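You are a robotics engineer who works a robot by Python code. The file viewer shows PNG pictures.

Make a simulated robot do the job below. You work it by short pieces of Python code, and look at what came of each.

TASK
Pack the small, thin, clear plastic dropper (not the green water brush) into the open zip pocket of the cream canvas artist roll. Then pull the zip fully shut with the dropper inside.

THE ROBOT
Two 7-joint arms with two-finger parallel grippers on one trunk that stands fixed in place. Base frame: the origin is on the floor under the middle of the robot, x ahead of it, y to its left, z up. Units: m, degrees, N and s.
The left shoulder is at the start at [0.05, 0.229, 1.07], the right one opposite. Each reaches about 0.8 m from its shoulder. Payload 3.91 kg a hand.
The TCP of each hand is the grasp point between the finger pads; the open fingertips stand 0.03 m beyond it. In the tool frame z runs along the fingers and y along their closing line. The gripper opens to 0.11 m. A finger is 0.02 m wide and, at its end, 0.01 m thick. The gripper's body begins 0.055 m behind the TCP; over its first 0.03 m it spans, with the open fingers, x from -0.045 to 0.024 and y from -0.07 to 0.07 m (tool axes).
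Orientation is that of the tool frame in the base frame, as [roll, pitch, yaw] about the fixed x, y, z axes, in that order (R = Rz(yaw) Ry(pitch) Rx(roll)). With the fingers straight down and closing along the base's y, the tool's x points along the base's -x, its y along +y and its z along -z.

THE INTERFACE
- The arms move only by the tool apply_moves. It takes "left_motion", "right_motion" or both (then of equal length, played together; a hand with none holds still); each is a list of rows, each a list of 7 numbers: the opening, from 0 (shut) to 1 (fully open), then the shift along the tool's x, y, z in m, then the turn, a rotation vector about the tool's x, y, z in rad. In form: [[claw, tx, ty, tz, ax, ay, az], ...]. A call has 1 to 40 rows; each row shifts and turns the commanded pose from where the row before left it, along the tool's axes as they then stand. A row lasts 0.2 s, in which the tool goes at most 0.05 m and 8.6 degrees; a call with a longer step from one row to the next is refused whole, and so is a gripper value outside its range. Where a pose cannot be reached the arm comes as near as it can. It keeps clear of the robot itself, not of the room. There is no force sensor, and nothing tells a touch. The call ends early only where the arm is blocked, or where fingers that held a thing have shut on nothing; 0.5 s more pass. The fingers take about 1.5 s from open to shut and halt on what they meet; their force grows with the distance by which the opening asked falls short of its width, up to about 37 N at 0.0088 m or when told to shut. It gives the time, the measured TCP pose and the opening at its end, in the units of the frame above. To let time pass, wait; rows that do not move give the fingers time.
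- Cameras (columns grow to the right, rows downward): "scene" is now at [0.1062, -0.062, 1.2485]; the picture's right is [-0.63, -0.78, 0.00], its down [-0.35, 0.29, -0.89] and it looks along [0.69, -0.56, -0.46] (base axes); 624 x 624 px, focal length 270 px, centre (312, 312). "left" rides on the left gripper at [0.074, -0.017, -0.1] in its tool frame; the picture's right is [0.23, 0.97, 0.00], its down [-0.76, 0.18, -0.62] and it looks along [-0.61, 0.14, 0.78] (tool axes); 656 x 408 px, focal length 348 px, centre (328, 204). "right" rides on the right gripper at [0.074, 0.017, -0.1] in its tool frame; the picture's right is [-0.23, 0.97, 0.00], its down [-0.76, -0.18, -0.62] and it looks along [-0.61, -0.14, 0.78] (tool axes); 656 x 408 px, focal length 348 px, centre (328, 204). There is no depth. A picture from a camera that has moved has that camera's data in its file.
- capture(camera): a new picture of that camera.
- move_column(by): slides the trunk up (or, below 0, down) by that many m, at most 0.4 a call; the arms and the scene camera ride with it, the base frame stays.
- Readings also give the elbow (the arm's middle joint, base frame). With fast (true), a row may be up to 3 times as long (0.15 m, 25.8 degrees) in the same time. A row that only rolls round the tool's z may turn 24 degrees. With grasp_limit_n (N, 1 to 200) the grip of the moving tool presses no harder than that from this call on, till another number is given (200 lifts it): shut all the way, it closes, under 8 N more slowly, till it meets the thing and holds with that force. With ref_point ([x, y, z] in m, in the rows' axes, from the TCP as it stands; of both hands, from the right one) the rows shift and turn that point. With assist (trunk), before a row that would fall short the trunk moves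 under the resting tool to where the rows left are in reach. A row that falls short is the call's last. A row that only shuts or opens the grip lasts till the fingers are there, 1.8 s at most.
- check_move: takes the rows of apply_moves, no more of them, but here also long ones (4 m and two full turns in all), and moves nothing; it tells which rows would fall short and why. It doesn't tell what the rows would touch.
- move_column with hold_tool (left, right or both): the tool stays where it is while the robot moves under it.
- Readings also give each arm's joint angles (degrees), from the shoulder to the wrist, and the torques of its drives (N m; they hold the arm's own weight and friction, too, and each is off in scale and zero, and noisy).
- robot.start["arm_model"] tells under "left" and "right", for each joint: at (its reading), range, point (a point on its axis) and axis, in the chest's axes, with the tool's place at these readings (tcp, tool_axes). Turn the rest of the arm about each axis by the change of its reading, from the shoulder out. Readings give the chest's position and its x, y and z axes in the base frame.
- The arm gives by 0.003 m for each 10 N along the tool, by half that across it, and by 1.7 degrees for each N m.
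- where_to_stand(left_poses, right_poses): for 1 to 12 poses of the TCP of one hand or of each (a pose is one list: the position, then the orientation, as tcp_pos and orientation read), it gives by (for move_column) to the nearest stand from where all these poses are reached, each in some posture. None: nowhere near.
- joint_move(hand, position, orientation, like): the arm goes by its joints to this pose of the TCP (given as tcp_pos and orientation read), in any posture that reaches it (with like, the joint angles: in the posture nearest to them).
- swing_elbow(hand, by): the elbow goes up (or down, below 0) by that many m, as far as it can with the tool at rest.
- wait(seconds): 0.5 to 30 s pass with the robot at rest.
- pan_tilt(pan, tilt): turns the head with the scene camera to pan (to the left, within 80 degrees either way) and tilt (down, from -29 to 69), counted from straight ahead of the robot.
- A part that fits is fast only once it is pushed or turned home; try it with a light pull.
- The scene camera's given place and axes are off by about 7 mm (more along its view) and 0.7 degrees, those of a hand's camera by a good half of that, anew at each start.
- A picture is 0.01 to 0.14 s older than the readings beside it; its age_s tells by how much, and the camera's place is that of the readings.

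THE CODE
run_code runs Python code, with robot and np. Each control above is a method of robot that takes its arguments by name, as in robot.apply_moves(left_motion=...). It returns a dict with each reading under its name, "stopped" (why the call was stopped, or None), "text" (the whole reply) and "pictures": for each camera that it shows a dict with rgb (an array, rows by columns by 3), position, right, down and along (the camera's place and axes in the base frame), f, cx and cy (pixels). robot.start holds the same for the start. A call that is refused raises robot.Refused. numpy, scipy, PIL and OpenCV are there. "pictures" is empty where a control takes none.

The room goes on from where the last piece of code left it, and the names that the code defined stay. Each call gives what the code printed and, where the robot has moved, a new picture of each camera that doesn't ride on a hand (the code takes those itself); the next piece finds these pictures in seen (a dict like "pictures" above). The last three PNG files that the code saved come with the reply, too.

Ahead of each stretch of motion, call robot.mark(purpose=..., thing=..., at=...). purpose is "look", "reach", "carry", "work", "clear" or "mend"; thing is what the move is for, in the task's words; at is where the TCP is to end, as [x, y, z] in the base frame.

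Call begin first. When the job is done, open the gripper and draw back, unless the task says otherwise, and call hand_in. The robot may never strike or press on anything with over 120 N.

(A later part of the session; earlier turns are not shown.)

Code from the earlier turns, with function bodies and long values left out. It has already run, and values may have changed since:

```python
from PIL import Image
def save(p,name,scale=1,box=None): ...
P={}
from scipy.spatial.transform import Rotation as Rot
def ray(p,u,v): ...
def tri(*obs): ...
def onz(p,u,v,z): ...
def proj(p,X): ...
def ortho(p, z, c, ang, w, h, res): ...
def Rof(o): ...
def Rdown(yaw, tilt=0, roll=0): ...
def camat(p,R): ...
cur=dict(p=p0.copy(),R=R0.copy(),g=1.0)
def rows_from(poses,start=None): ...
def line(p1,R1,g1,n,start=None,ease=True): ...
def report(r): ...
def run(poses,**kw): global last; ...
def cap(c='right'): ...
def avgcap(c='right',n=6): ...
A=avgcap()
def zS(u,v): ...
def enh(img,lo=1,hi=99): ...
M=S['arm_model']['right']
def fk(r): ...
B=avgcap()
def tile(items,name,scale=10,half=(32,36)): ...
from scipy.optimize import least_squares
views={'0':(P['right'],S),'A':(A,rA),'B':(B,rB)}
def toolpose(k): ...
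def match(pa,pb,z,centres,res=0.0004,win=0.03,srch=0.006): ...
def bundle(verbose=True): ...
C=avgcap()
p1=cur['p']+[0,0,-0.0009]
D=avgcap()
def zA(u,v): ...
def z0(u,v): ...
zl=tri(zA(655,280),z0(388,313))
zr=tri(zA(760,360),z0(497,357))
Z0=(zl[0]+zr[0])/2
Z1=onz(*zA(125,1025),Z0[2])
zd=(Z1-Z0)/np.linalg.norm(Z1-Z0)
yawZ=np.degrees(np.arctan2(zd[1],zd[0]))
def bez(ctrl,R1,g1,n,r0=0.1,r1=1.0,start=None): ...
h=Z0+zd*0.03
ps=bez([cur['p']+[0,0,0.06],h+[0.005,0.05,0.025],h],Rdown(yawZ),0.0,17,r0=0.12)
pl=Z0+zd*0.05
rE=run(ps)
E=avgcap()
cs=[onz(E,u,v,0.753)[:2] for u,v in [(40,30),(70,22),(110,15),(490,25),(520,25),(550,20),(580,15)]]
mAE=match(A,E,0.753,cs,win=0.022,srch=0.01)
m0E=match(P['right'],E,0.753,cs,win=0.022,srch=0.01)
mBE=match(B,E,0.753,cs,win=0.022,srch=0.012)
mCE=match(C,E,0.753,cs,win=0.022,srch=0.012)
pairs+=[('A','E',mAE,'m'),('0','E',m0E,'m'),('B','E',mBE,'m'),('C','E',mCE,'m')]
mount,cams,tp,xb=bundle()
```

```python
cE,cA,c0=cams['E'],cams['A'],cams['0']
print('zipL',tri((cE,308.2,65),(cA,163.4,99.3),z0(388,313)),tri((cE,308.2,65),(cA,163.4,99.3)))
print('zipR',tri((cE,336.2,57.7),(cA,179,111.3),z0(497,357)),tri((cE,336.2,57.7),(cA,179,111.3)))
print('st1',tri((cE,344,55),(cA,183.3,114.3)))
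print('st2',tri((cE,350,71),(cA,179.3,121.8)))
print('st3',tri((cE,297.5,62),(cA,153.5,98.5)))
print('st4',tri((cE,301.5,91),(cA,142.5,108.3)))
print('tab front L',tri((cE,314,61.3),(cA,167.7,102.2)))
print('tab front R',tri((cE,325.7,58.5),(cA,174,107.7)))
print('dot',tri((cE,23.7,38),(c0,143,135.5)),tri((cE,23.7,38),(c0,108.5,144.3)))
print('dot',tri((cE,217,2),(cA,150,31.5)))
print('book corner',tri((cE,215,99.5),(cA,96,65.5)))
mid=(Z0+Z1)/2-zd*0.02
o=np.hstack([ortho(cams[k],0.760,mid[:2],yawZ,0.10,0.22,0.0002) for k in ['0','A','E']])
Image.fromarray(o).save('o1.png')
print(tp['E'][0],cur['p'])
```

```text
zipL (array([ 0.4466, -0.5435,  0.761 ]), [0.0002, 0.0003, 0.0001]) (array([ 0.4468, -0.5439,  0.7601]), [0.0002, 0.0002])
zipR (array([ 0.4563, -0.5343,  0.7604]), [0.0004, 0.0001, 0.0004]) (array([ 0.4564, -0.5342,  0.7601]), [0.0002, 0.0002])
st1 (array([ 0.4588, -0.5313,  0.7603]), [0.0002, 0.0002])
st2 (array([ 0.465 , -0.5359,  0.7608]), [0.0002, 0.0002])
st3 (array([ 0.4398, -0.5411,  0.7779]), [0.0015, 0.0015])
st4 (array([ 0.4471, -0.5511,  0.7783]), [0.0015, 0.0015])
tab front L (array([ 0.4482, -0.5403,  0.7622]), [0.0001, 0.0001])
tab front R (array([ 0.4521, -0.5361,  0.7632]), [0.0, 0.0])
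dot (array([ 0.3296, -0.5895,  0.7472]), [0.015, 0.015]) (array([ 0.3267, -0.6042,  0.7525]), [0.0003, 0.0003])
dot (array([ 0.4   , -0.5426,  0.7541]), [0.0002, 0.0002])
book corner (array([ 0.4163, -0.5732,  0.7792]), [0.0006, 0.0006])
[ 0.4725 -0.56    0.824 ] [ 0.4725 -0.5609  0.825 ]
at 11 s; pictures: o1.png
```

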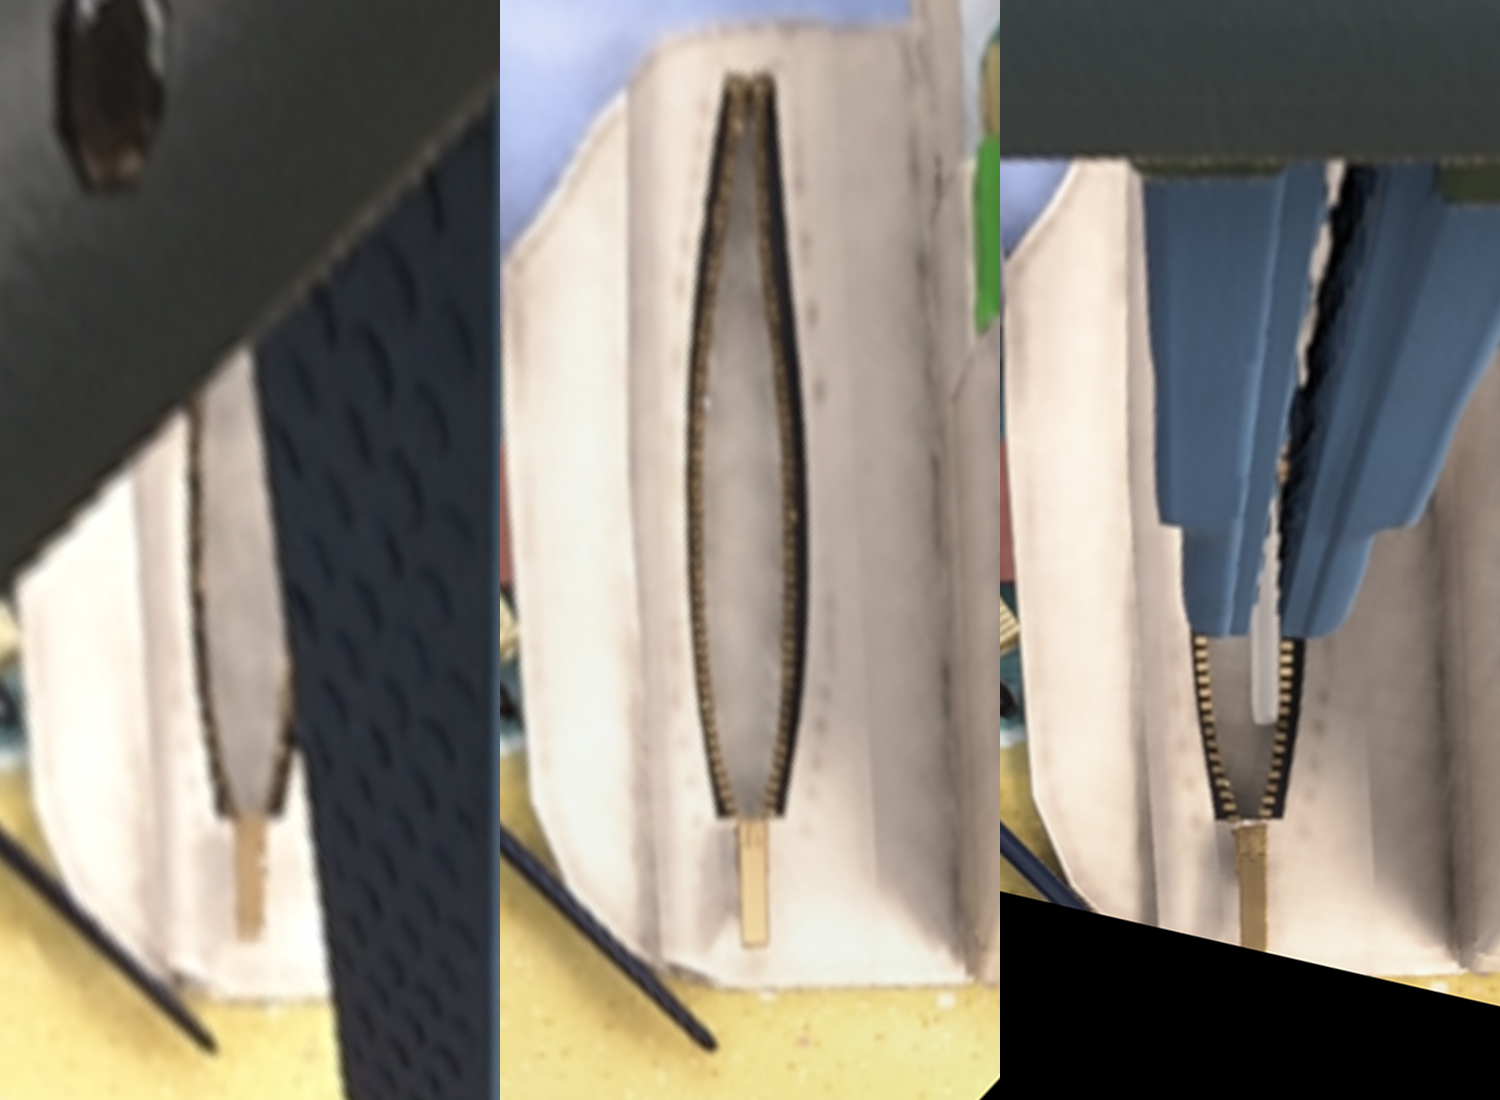

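```python
Z0=np.array([0.4515,-0.5390,0.7603]);zl_=np.array([-zd[1],zd[0],0])  # zl_ = to the left of the zip
def ZP(a,l,z): 
    p=Z0+zd*a+zl_*l;p[2]=z;return p
def toZ(p): return np.array([(p-Z0)@zd,(p-Z0)@zl_,p[2]])
R1=Rdown(yawZ,4.5)
tip=ZP(0.044,0.0,0.7630)
p1=tip-R1@[0,0,0.03]
ps=bez([ZP(0.044,0,0.812),p1],R1,0.0,6,r0=0,r1=0.8)
print(robot.check_move(right_motion=rows_from(ps))['text'])
robot.mark(purpose='carry',thing='clear plastic dropper',at=p1.tolist())
rF=run(ps)
F=avgcap();save(F,'r.png',4,(200,20,460,270))
views['F']=(F,rF);mount,cams,tp,xb=bundle(False)
print('tip',toZ(tp['F'][0]+tp['F'][1]@[0,0,0.03]))
```

```text
right hand would fall short: row 5 (row 5: joint 1, 5 at its end (1 is at the shoulder); short by 0.009 m and 1.0 degrees; another posture of the arm reaches the last pose; with assist the robot looks for a place from which the rows are in reach)
stopped None t 12.1 pos [0.4813, -0.5693, 0.8071] ori [-179.9, -3.3, 133.8] open 0.003
 joints [-66.5, 133.1, 8.1, 52.3, 152.1, -61.8, 19.9] torq [13.05, 3.77, 2.54, -4.59, -0.06, -0.09, -0.05] elbow [0.2533, -0.4536, 1.137] chest [0.0004, 0.0001, 1.0703]
 meas-cmd mm [-2.3174  3.1237 14.1925] deg [-0.9348 -0.759  -0.0514]
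tip [0.0408 0.0007 0.7771]
at 12 s; pictures: scene, r.png
```

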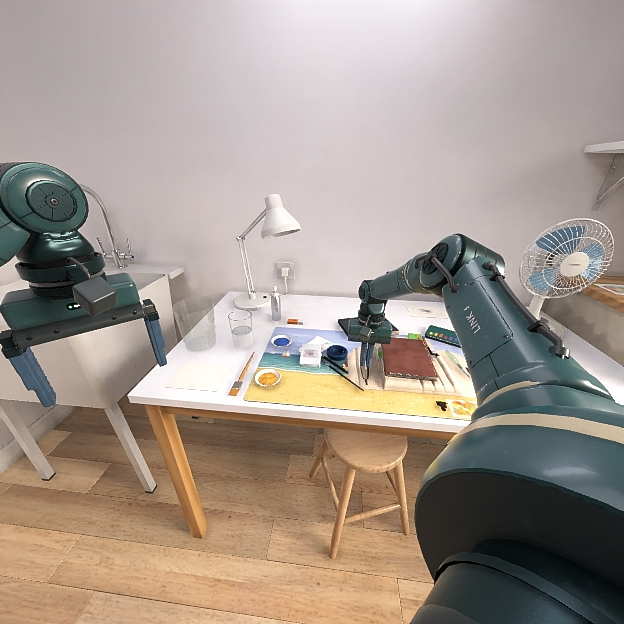

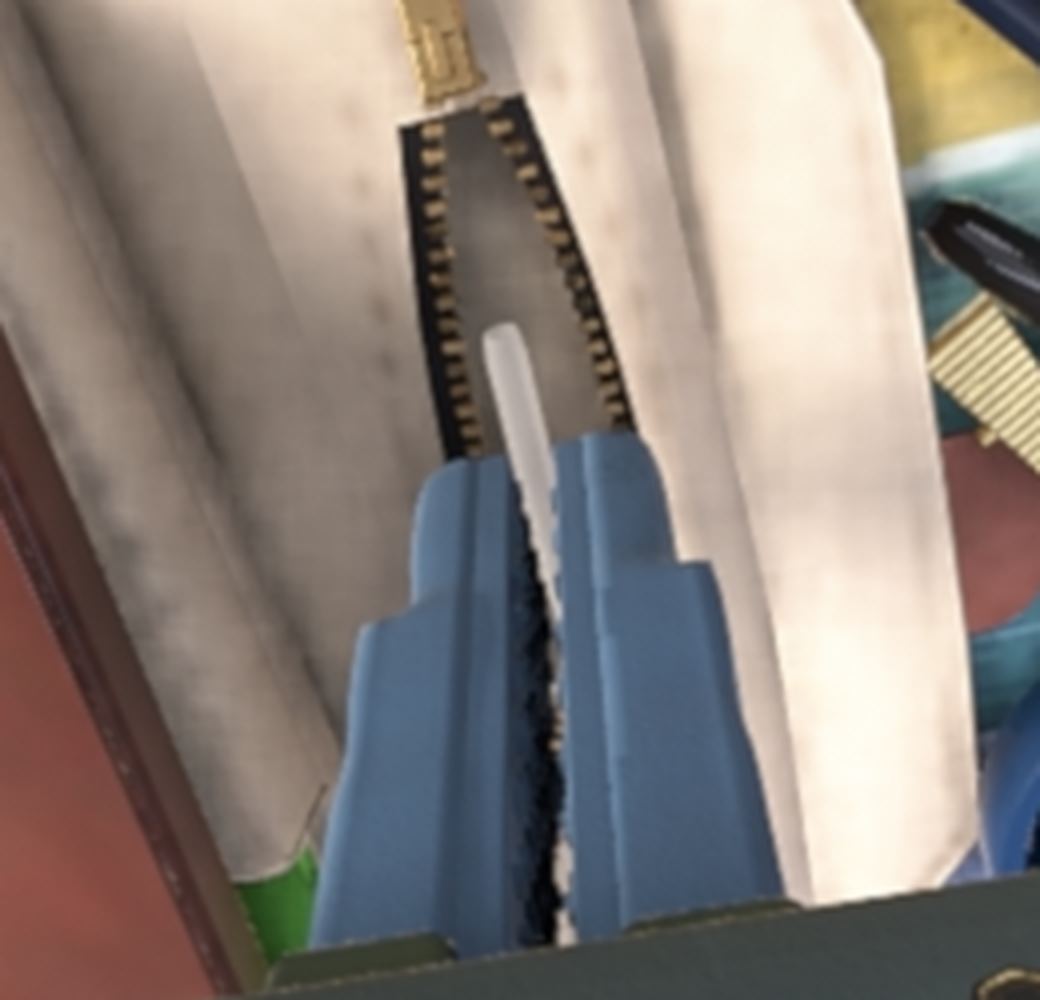

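```python
print(rF['text'])
def fkq(q,cz):
    return fk({'right_joint angles':q,'chest axes':np.eye(3),'chest position':[0.0004,0.0001,cz]})
rng=np.array(M['range'])
def ik(p,R,cz,q0,j1=None):
    def f(q):
        a,b=fkq(q,cz)
        return np.concatenate([(a-p)*1000,np.degrees(Rot.from_matrix(b@R.T).as_rotvec())*3,(q-q0)*0.002])
    s=least_squares(f,np.clip(q0,rng[:,0]+3.1,rng[:,1]-3.1),bounds=(rng[:,0]+3,rng[:,1]-3))
    return s.x.round(0),round(float(np.linalg.norm(s.fun[:6])),1)
q0=np.array(rE['right_joint angles'])
for dz in (0.03,0.06,0.09,0.12):
    print(dz)
    for nm,tip,t in [('place',ZP(0.044,0,0.763),4.5),('tab',ZP(-0.012,0,0.763),-20),('end',ZP(0.14,0,0.765),-20),('end',ZP(0.14,0,0.765),-15)]:
        R=Rdown(yawZ,t);print('  ',nm,t,*ik(tip-R@[0,0,0.03],R,1.0702-dz,q0))
```

```text
time_s: 12.1
left_tcp_pos: [0.4797, -0.0295, 1.0426]
left_orientation: [-180.0, 0.0, -180.0]
left_opening: 0.1099
left_joint angles: [95.3, 0.8, -65.1, 68.4, 85.6, -115.2, 67.8]
left_joint torques: [20.59, -0.24, 4.69, 0.53, -0.03, 0.02, 0.04]
left_elbow: [0.361, 0.2159, 1.1062]
right_tcp_pos: [0.4813, -0.5693, 0.8071]
right_orientation: [-179.9, -3.3, 133.8]
right_opening: 0.003
right_joint angles: [-66.5, 133.1, 8.1, 52.3, 152.1, -61.8, 19.9]
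right_joint torques: [13.05, 3.77, 2.54, -4.59, -0.06, -0.09, -0.05]
right_elbow: [0.2533, -0.4536, 1.137]
right hand out of reach, approached as far as the arm can: row 4 (row 4: joint 1 at its end (1 is at the shoulder); short by 0.004 m and 1.0 degrees)
right joints allow a turn about the tool's z of: [150.0, -190.0]
trunk travel left (down, up): [-0.29, 0.213]
chest position: [0.0004, 0.0001, 1.0703]
chest axes: [[1.0, 0.0, 0.0], [0.0, 1.0, 0.0], [0.0, 0.0, 1.0]]
head pan, tilt: [-38.9, 27.1]
0.03
   place 4.5 [-63. 136.   0.  53. 160. -62.  16.] 5.2
   tab -20 [-37. 110.  10.  99.  81. -52.  72.] 0.0
   end -20 [-63. 135.   0.  55. 148. -36.  24.] 12.4
   end -15 [-63. 135.   0.  53. 152. -40.  21.] 22.1
0.06
   place 4.5 [-63. 129.  19.  51. 139. -72.  24.] 0.0
   tab -20 [-29. 121.  -3. 100.  93. -44.  70.] 0.0
   end -20 [-63. 137.   0.  50. 151. -43.  21.] 1.6
   end -15 [-63. 137.   0.  48. 154. -47.  18.] 12.1
0.09
   place 4.5 [-60. 126.  25.  51. 132. -77.  26.] 0.0
   tab -20 [-24. 128.  -9. 100. 102. -42.  66.] 0.0
   end -20 [-62. 128.  23.  49. 123. -53.  30.] 0.0
   end -15 [-63. 138.   0.  43. 156. -54.  16.] 4.5
0.12
   place 4.5 [-57. 127.  24.  51. 132. -80.  27.] 0.0
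   tab -20 [-20. 130. -10. 100. 107. -44.  62.] 0.0
   end -20 [-58. 128.  22.  49. 123. -57.  30.] 0.0
   end -15 [-63. 135.  12.  38. 143. -62.  19.] 0.0
at 12 s; pictures: none, as the robot has not moved
```

```python
robot.mark(purpose='carry',thing='clear plastic dropper',at=p1.tolist())
rG=robot.move_column(by=-0.12,hold_tool='right');last=rG
print(rG['text'])
G=avgcap();save(G,'r.png',4,(200,20,460,270))
views['G']=(G,rG);mount,cams,tp,xb=bundle(False)
print('tip',toZ(tp['G'][0]+tp['G'][1]@[0,0,0.03]))
```

```text
time_s: 14.5
left_tcp_pos: [0.4788, -0.0291, 0.922]
left_orientation: [-180.0, 0.0, -180.0]
left_opening: 0.1099
left_joint angles: [95.2, 0.8, -65.0, 68.4, 85.6, -115.2, 67.8]
left_joint torques: [20.69, -0.27, 4.56, 0.74, -0.16, 0.09, 0.07]
left_elbow: [0.3575, 0.2146, 0.9872]
right_tcp_pos: [0.4811, -0.5698, 0.8074]
right_orientation: [-179.9, -3.2, 133.8]
right_opening: 0.003
right_joint angles: [-49.5, 134.8, 2.9, 53.6, 149.5, -74.3, 21.4]
right_joint torques: [11.46, 7.19, 2.76, -4.53, 0.08, 0.07, -0.03]
right_elbow: [0.2308, -0.4482, 1.0786]
trunk travel left (down, up): [-0.17, 0.333]
chest position: [0.0003, 0.0001, 0.95]
chest axes: [[1.0, 0.0, 0.0001], [0.0, 1.0, 0.0], [-0.0001, 0.0, 1.0]]
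head pan, tilt: [-38.9, 27.1]
tip [0.0412 0.0001 0.7774]
at 14 s; pictures: scene, r.png
```

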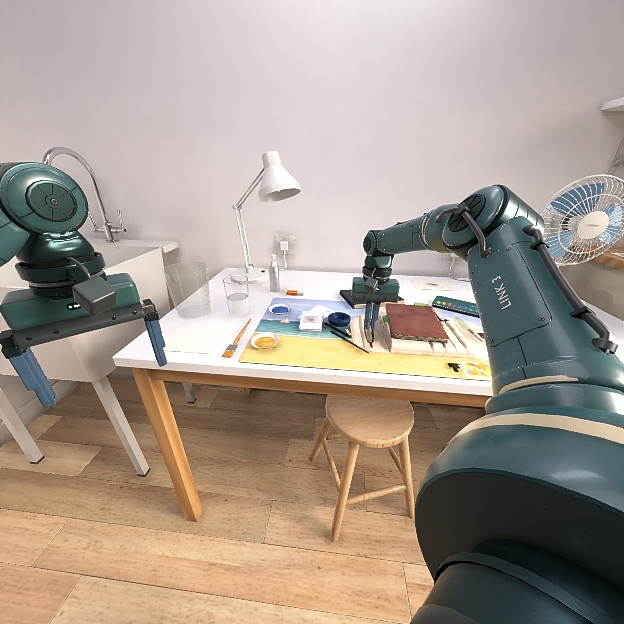

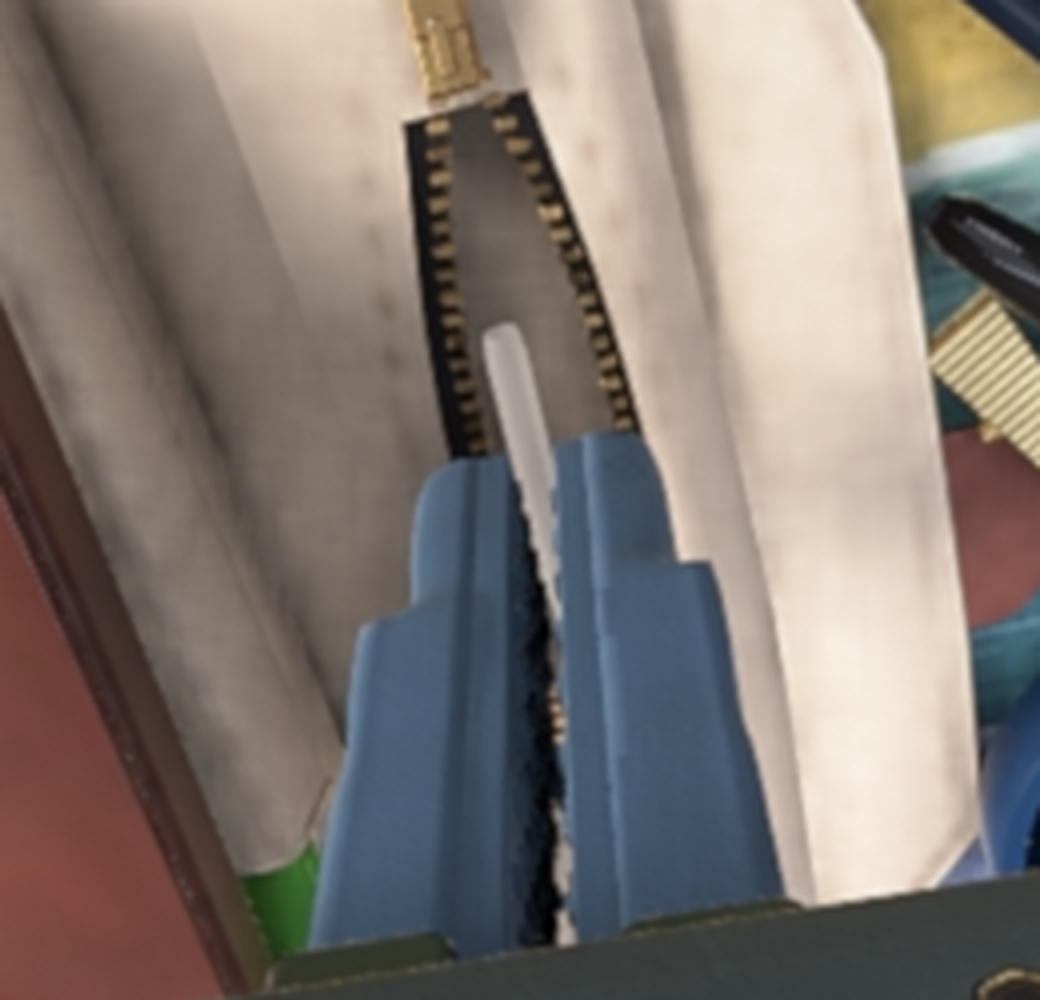

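```python
def sync(k): cur.update(p=tp[k][0].copy(),R=tp[k][1].copy())
def go(ps,**kw):
    t=robot.check_move(right_motion=rows_from(ps))['text']
    if 'every row is in reach' not in t: raise RuntimeError(t)
    r=run(ps,**kw)
    if 'out of reach' in r['text']: print(r['text'])
    return r
def look(k,r):
    global mount,cams,tp,xb
    pic=avgcap();views[k]=(pic,r);mount,cams,tp,xb=bundle(False)
    print('tip',toZ(tp[k][0]+tp[k][1]@[0,0,0.03]));return pic
sync('G')
robot.mark(purpose='carry',thing='clear plastic dropper',at=p1.tolist())
rH=go(line(p1,R1,0.0,4))
H=look('H',rH);save(H,'r.png',4,(200,20,460,270))
print(toZ(onz(cams['G'],200+403/4,20+124/4,0.7603)),toZ(onz(cams['G'],200+527/4,20+90/4,0.7603)))
o=np.hstack([ortho(cams[k],0.760,ZP(0.01,0,0)[:2],yawZ,0.04,0.08,0.0001) for k in ['A','E','G','H']])
Image.fromarray(o).save('o1.png')
```

```text
stopped None t 15.5 pos [0.4837, -0.574, 0.792] ori [-179.9, -4.2, 133.7] open 0.003
 joints [-54.2, 131.7, 11.6, 50.4, 143.5, -76.8, 22.8] torq [12.38, 6.23, 3.13, -3.97, 0.0, -0.06, 0.04] elbow [0.2322, -0.4585, 1.055] chest [0.0006, 0.0004, 0.9486]
 meas-cmd mm [ 0.0826 -1.5763 -0.9075] deg [-0.2856 -0.1356 -0.1506]
tip [ 0.0451 -0.0003  0.762 ]
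[ 0.0002 -0.0068  0.7603] [-0.0001  0.0067  0.7603]
at 16 s; pictures: scene, r.png, o1.png
```

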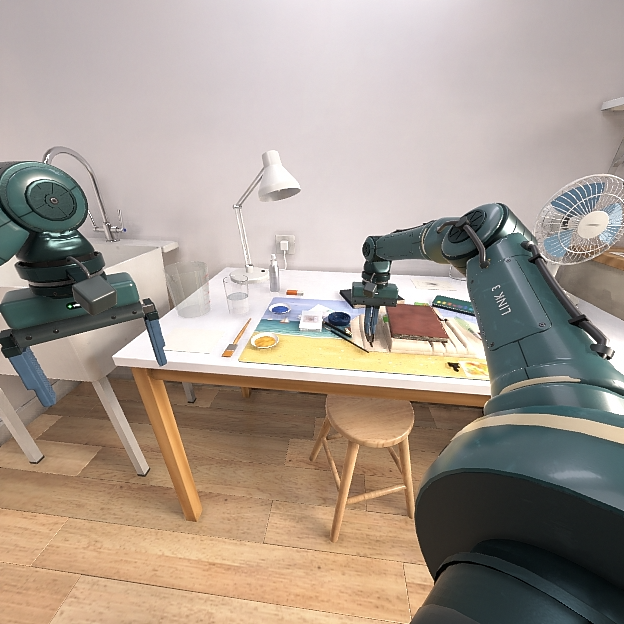

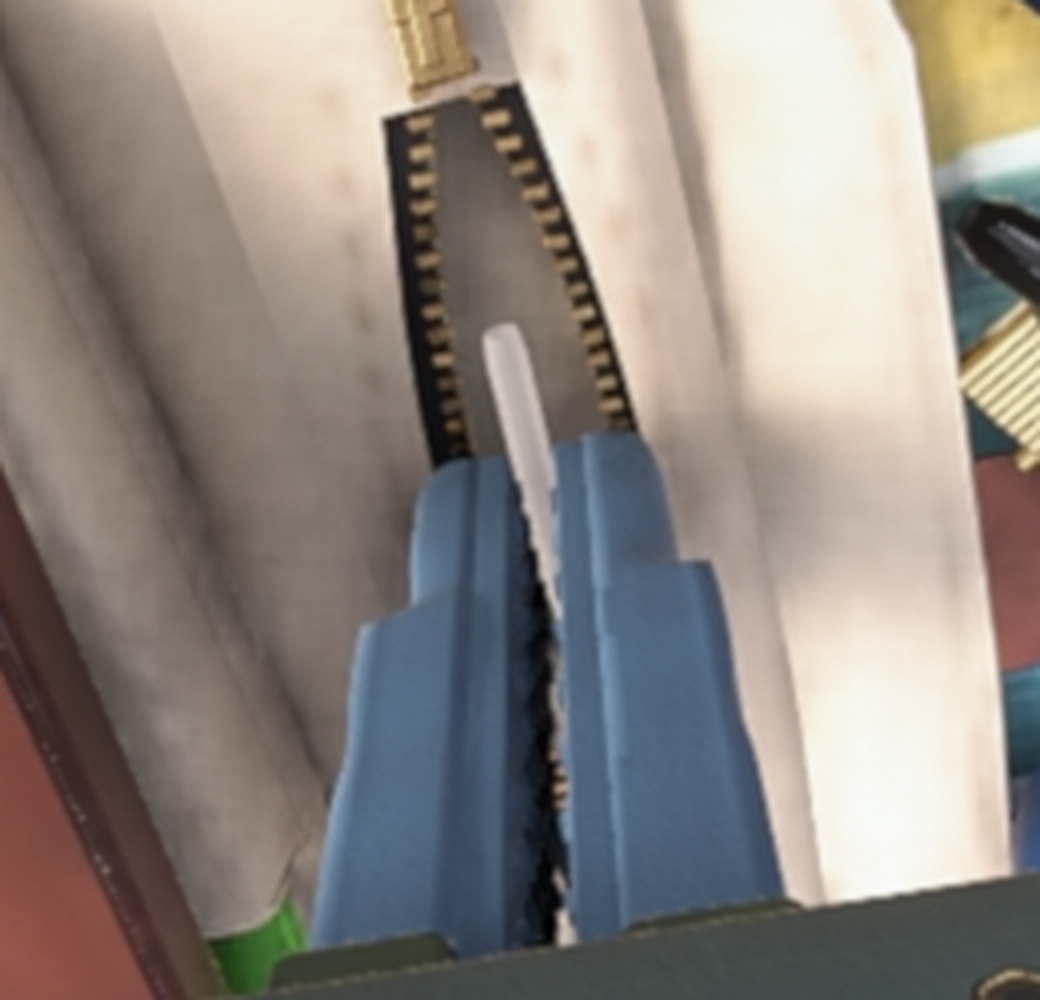

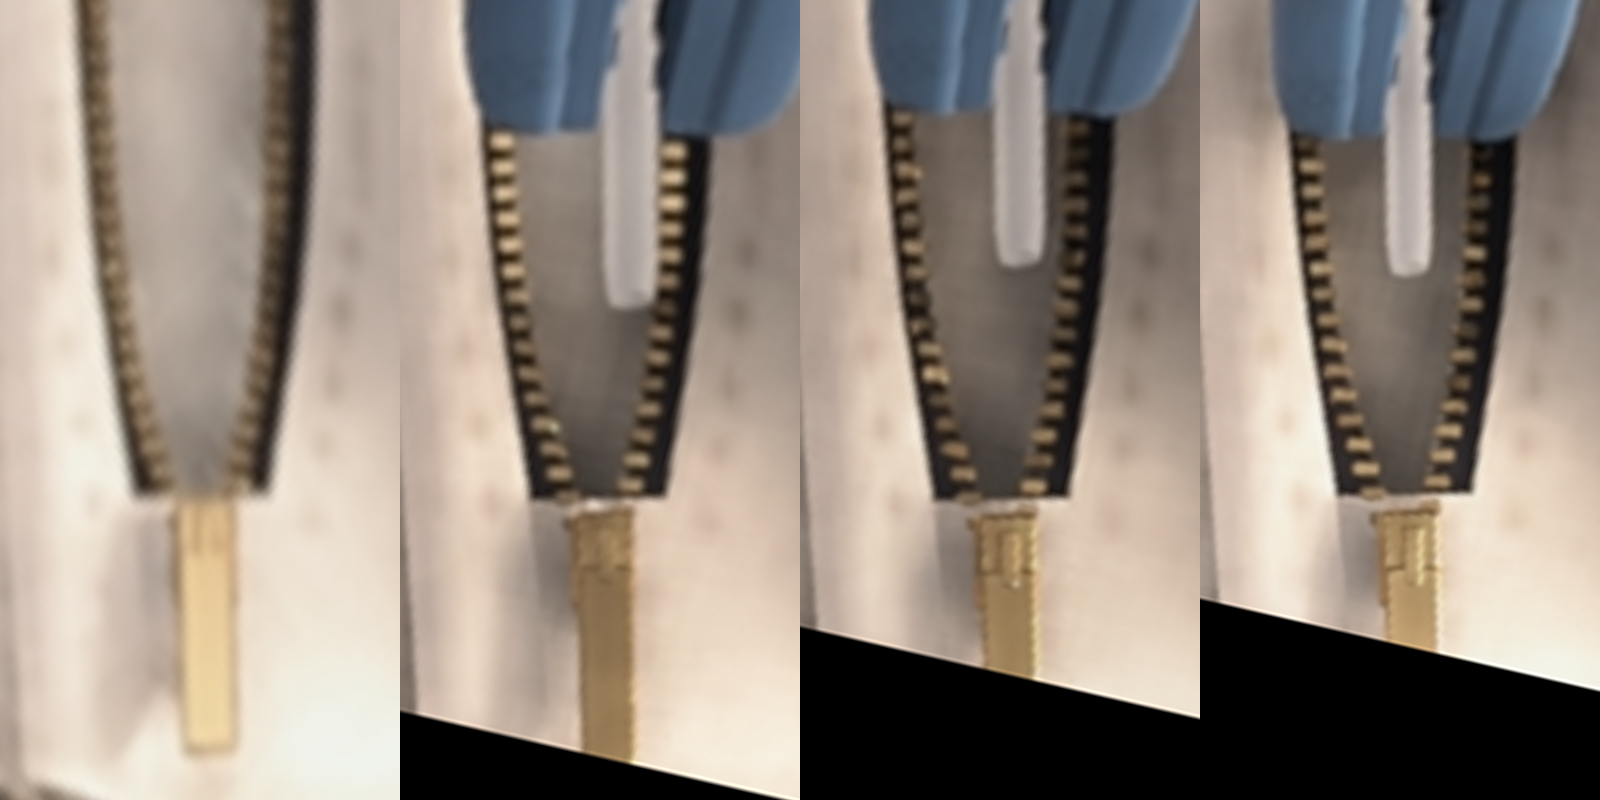

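```python
robot.mark(purpose='clear',thing='clear plastic dropper',at=cur['p'].tolist())
rI=go([(cur['p'],cur['R'],0.17)])
I=look('I',rI);save(I,'r.png',4,(200,20,460,270))
Image.fromarray(ortho(cams['I'],0.757,ZP(0.06,0,0)[:2],yawZ,0.08,0.16,0.00015)).save('o1.png')
```

```text
stopped None t 16.1 pos [0.4837, -0.574, 0.7922] ori [-179.9, -4.2, 133.7] open 0.0191
 joints [-54.1, 131.7, 11.5, 50.4, 143.5, -76.8, 22.8] torq [11.73, 6.79, 2.9, -4.01, 0.07, -0.04, 0.02] elbow [0.2322, -0.4585, 1.055] chest [0.0006, 0.0004, 0.9487]
 meas-cmd mm [ 0.0826 -1.5763 -0.7075] deg [-0.2856 -0.1356 -0.1506]
tip [ 0.0451 -0.0005  0.7623]
at 16 s; pictures: scene, r.png, o1.png
```

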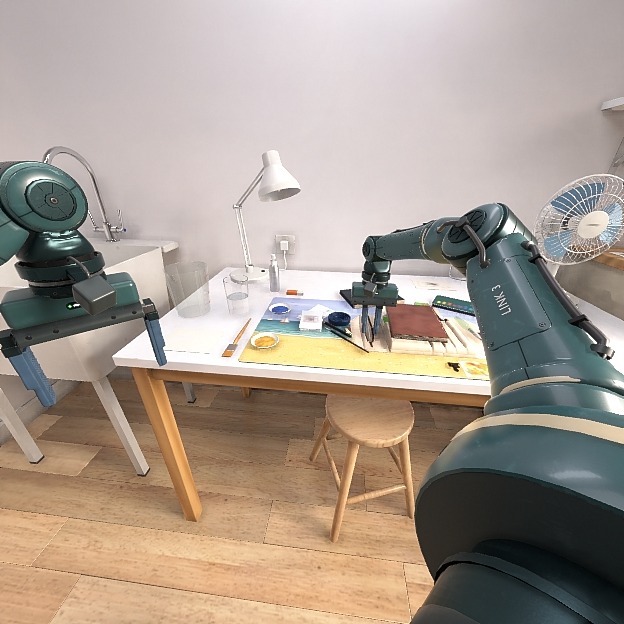

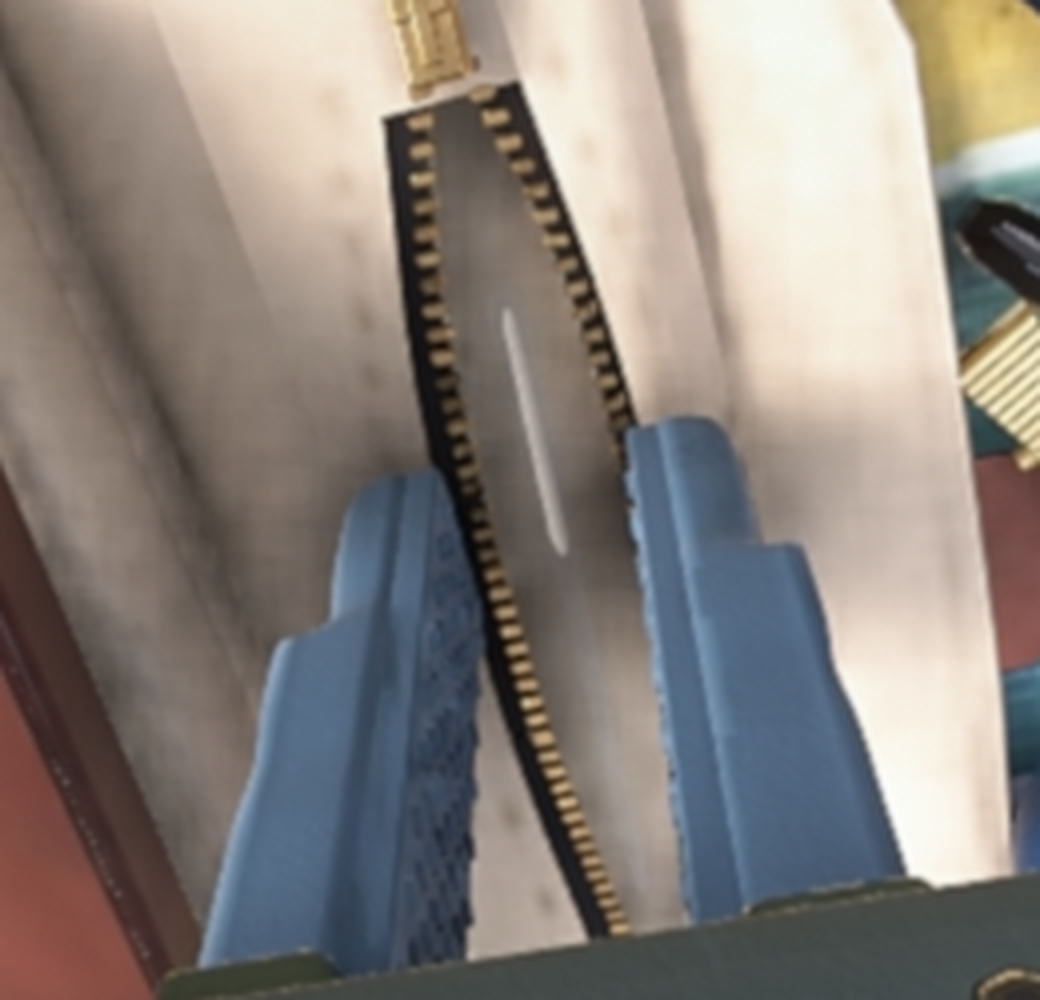

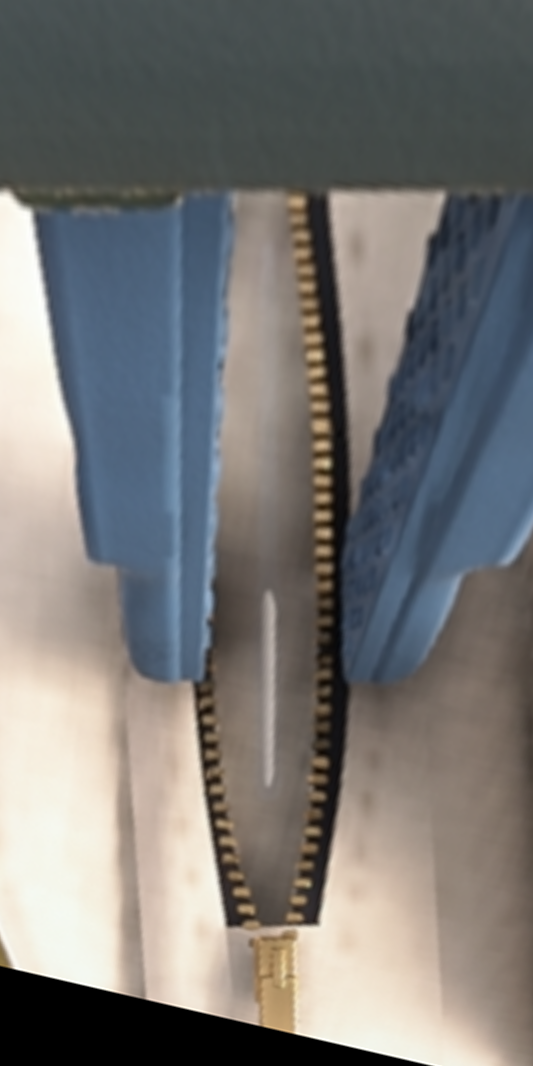

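```python
off=tp['I'][0]-cur['p'];print(off)
sync('I');cur['R']=R1.copy()
corner=np.array([0.0095,0,0.03])
yawT=yawZ+0.7
Rg=Rdown(yawT,-29);Rp=Rdown(yawT,-19)
ph=ZP(-0.023,-0.0007,0.772)-Rg@corner
ps=bez([cur['p']+[0,0,0.02],ph+[0,0,0.015],ph],Rg,0.17,9,r0=0.08)
chk=ps+[(ZP(-0.022,-0.0007,0.7603)-Rg@corner,Rg,0.17),(ZP(-0.022,-0.0007,0.763)-Rp@corner,Rp,0.17)]+[(ZP(a,0,0.763)-Rp@corner,Rp,0.17) for a in np.linspace(-0.01,0.135,14)]
t=robot.check_move(right_motion=rows_from(chk))['text'];print(t)
if 'every row is in reach' in t:
    robot.mark(purpose='reach',thing='zip pull',at=(ZP(-0.022,-0.0007,0.7603)-Rg@corner).tolist())
    rJ=go(ps)
    J=look('J',rJ);save(J,'r.png',5,(230,60,450,270))
    print('corner',toZ(tp['J'][0]+tp['J'][1]@corner))
    o=np.hstack([ortho(cams[k],0.763,ZP(-0.01,0,0)[:2],yawZ,0.04,0.08,0.0001) for k in ['A','E','I','J']])
    Image.fromarray(o).save('o1.png')
```

```text
[ 0.0004 -0.0011 -0.0007]
every row is in reach
stopped None t 18.4 pos [0.4297, -0.5165, 0.8051] ori [179.8, 29.2, 134.2] open 0.0191
 joints [-15.4, 135.1, -15.8, 109.3, 92.1, -36.4, 78.3] torq [7.75, 8.38, 3.92, -3.68, -0.16, 0.13, -0.04] elbow [0.127, -0.4539, 1.1517] chest [0.0005, 0.001, 0.9508]
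 meas-cmd mm [-0.9842  1.9577  2.2557] deg [-0.0207 -0.2648 -0.2609]
tip [-0.0167  0.0004  0.779 ]
corner [-0.025   0.0004  0.7743]
at 18 s; pictures: scene, r.png, o1.png
```

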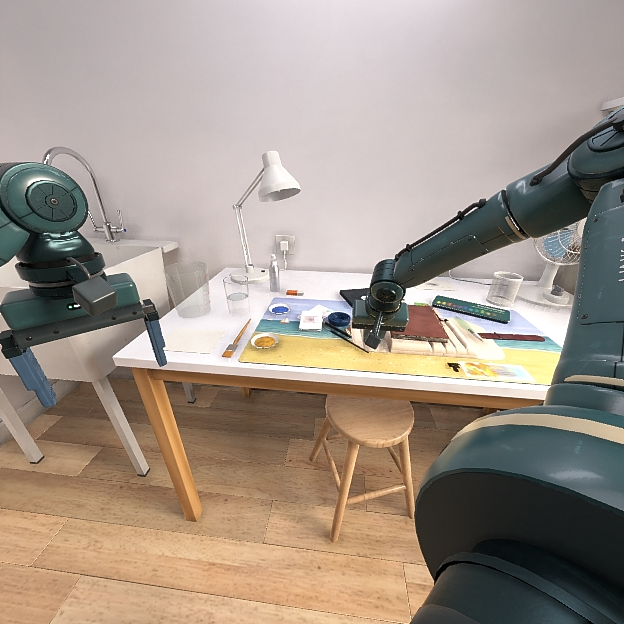

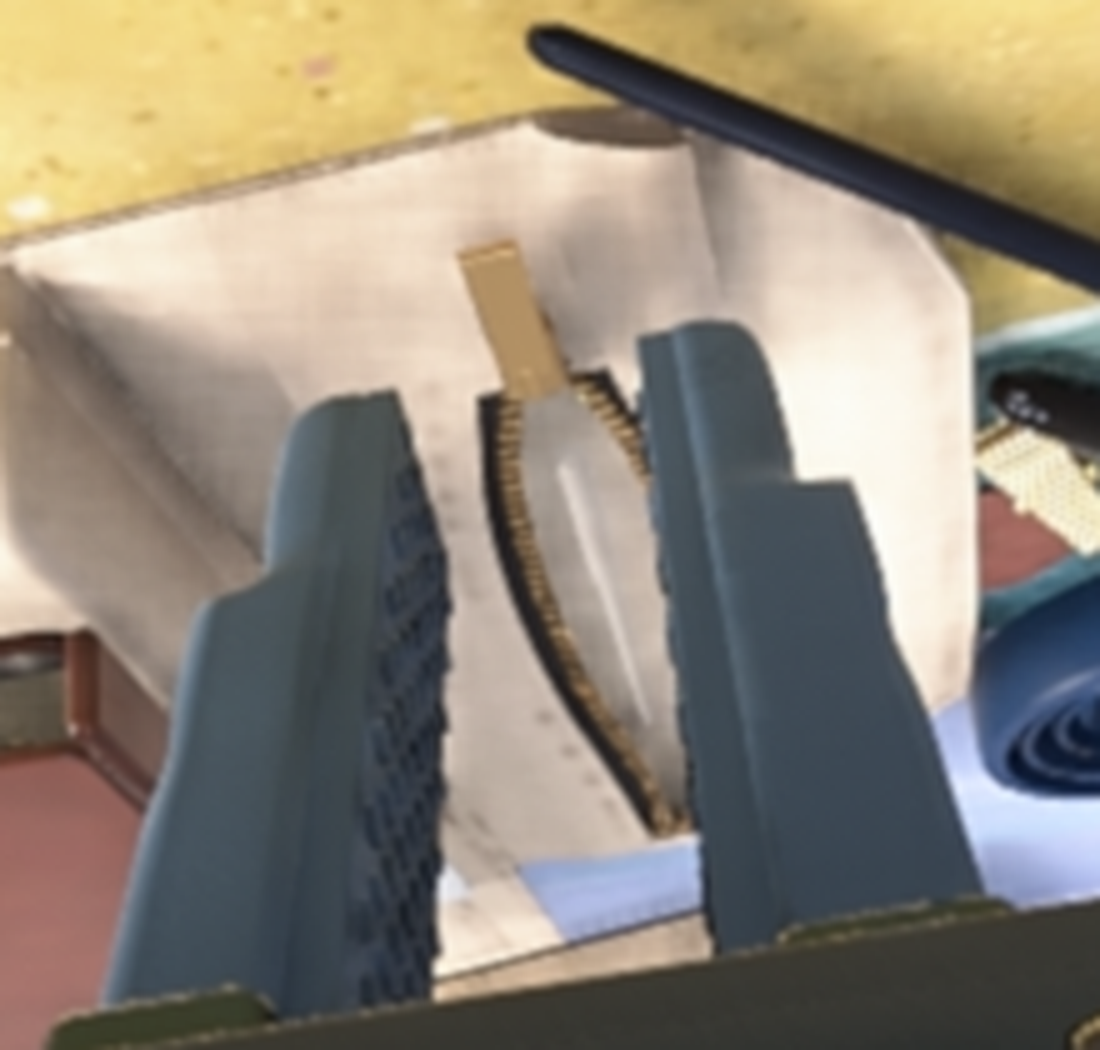

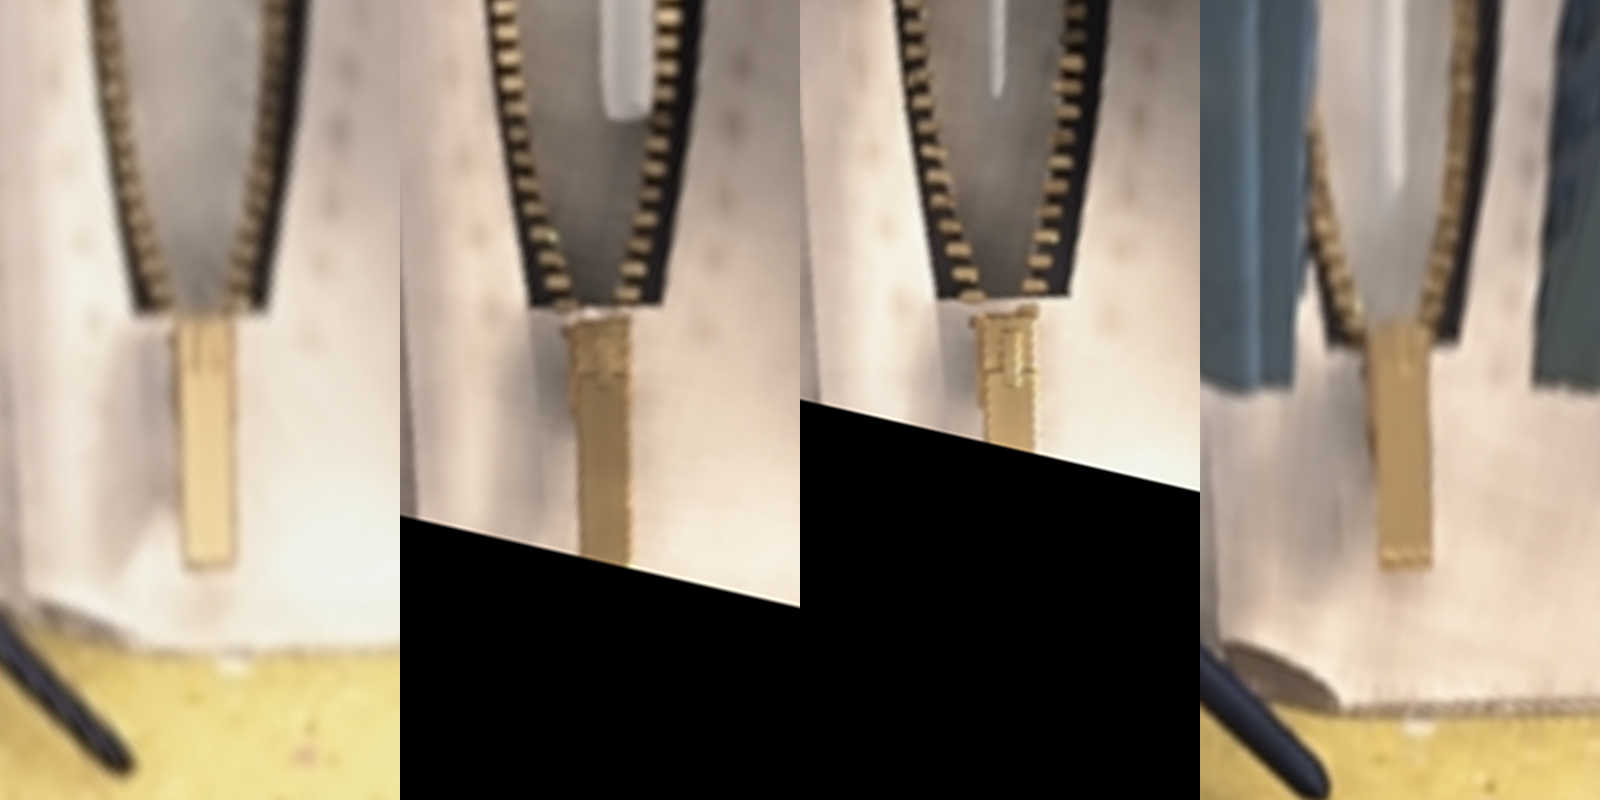

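```python
cJ=cams['J'];cA=cams['A'];cE=cams['E'];cI=cams['I']
def zJ(u,v): return (cJ,230+u/5,60+v/5)
def zI(u,v): return (cI,200+u/4,20+v/4)
def T(*o):
    x,e=tri(*o);return toZ(x),e
print('zipR',T(zJ(477,396),zI(383,119),(cE,308.2,65)),T(zJ(477,396),(cA,163.4,99.3)))
print('zipL',T(zJ(610,368),zI(521,82),(cE,336.2,57.7)))
print('tab front',T(zJ(540,395),zI(445,78),(cE,320,60)))
print('tab end R',T(zJ(459,262),(cA,185.7,79.7)))
print('tab end L',T(zJ(517,250),(cA,192,84.7)))
print('far end R',T(zJ(652,838),zA(90,1003)), toZ(onz(*zJ(652,838),0.7603)),toZ(onz(*zA(90,1003),0.7603)),toZ(onz(*zA(160,1050),0.7603)))
print('dot',T(zJ(28,208),(cE,217,2),(cA,150,31.5)))
print('dropper',T(zJ(562,460),zI(506,308)))
print('finger corners',proj(cJ,np.array([tp['J'][0]+tp['J'][1]@[0.0095,s*0.0102,0.03] for s in(-1,1)]))*5-[1150,300])
tile([(J,335,125)],'t0.png',scale=16,half=(32,28))
Image.fromarray(np.hstack([ortho(cams[k],0.7603,ZP(0.06,0,0)[:2],yawZ,0.06,0.22,0.0002) for k in ['A','I','J']])).save('o1.png')
```

```text
zipR (array([ 0.0007, -0.0068,  0.7594]), [0.0003, 0.0006, 0.0004]) (array([ 0.0009, -0.0068,  0.7593]), [0.0002, 0.0002])
zipL (array([0.0004, 0.0069, 0.7595]), [0.0005, 0.0007, 0.0003])
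tab front (array([-0.0015, -0.0002,  0.7623]), [0.0003, 0.0002, 0.0002])
tab end R (array([-0.0276, -0.0032,  0.7646]), [0.0003, 0.0003])
tab end L (array([-0.0281,  0.002 ,  0.7651]), [0.0003, 0.0003])
far end R (array([ 0.148 , -0.0046,  0.7599]), [0.0004, 0.0004]) [ 0.147  -0.0042  0.7603] [ 0.1475 -0.005   0.7603] [0.1487 0.0052 0.7603]
dot (array([-0.0329, -0.0399,  0.7532]), [0.0002, 0.0002, 0.0003])
dropper (array([ 0.0223, -0.0004,  0.7557]), [0.0001, 0.0001])
finger corners [[399.1523 388.3005]
 [632.3312 339.4517]]
at 18 s; pictures: t0.png, o1.png
```

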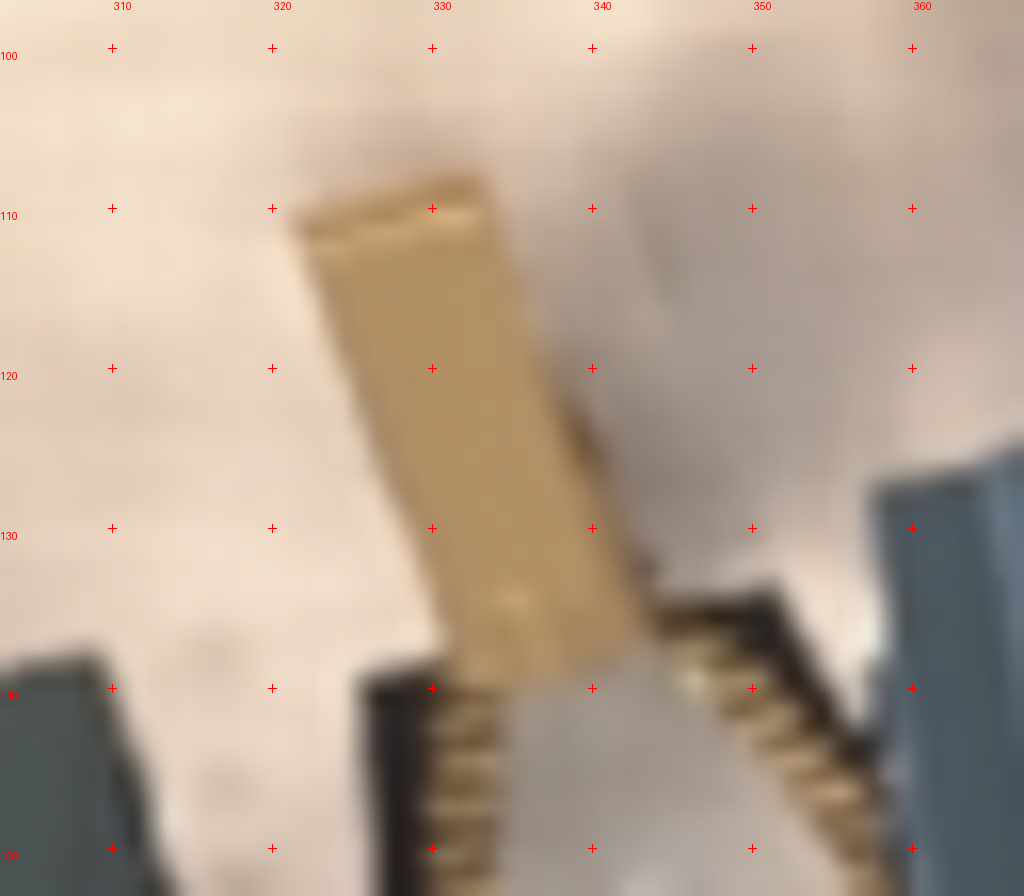

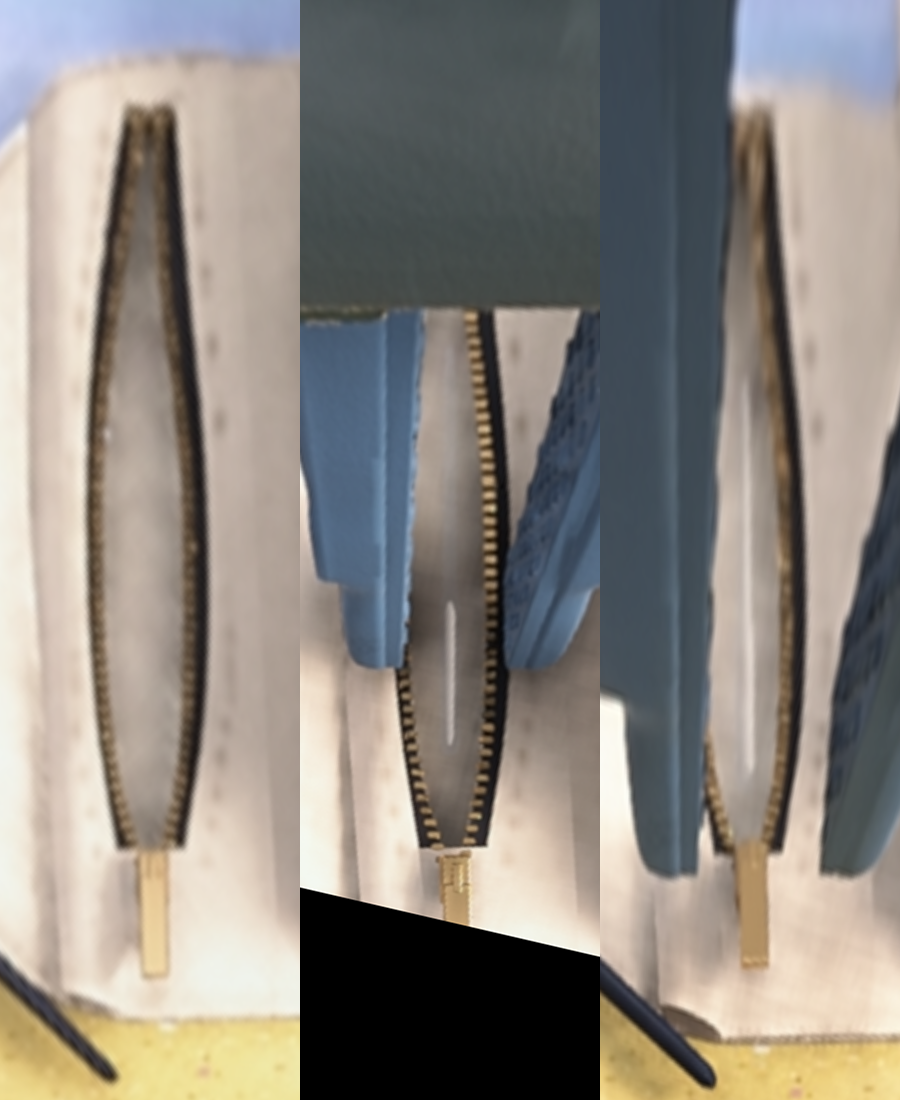

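```python
sync('J');cur['R']=Rg.copy()
yawT=yawZ+1.3
Rg=Rdown(yawT,-29)
pg=ZP(-0.0225,-0.0007,0.7608)-Rg@corner
robot.mark(purpose='reach',thing='zip pull',at=pg.tolist())
rK=go(line(pg,Rg,0.13,4))
K=look('K',rK);save(K,'r.png',5,(230,60,450,270))
print('corner',toZ(tp['K'][0]+tp['K'][1]@corner))
tile([(K,335,140)],'t0.png',scale=13,half=(42,36))
```

```text
stopped None t 19.8 pos [0.4311, -0.5207, 0.7898] ori [179.7, 28.7, 135.2] open 0.0132
 joints [-16.7, 131.6, -14.5, 108.3, 89.2, -37.4, 78.0] torq [7.82, 8.81, 4.23, -2.95, -0.28, 0.11, -0.03] elbow [0.1284, -0.4619, 1.1394] chest [0.0005, 0.0009, 0.9506]
 meas-cmd mm [ 0.1157 -1.8357 -1.8443] deg [0.3979 0.0276 0.1866]
tip [-0.013  -0.0009  0.7638]
corner [-0.0214 -0.0011  0.7593]
at 20 s; pictures: scene, r.png, t0.png
```

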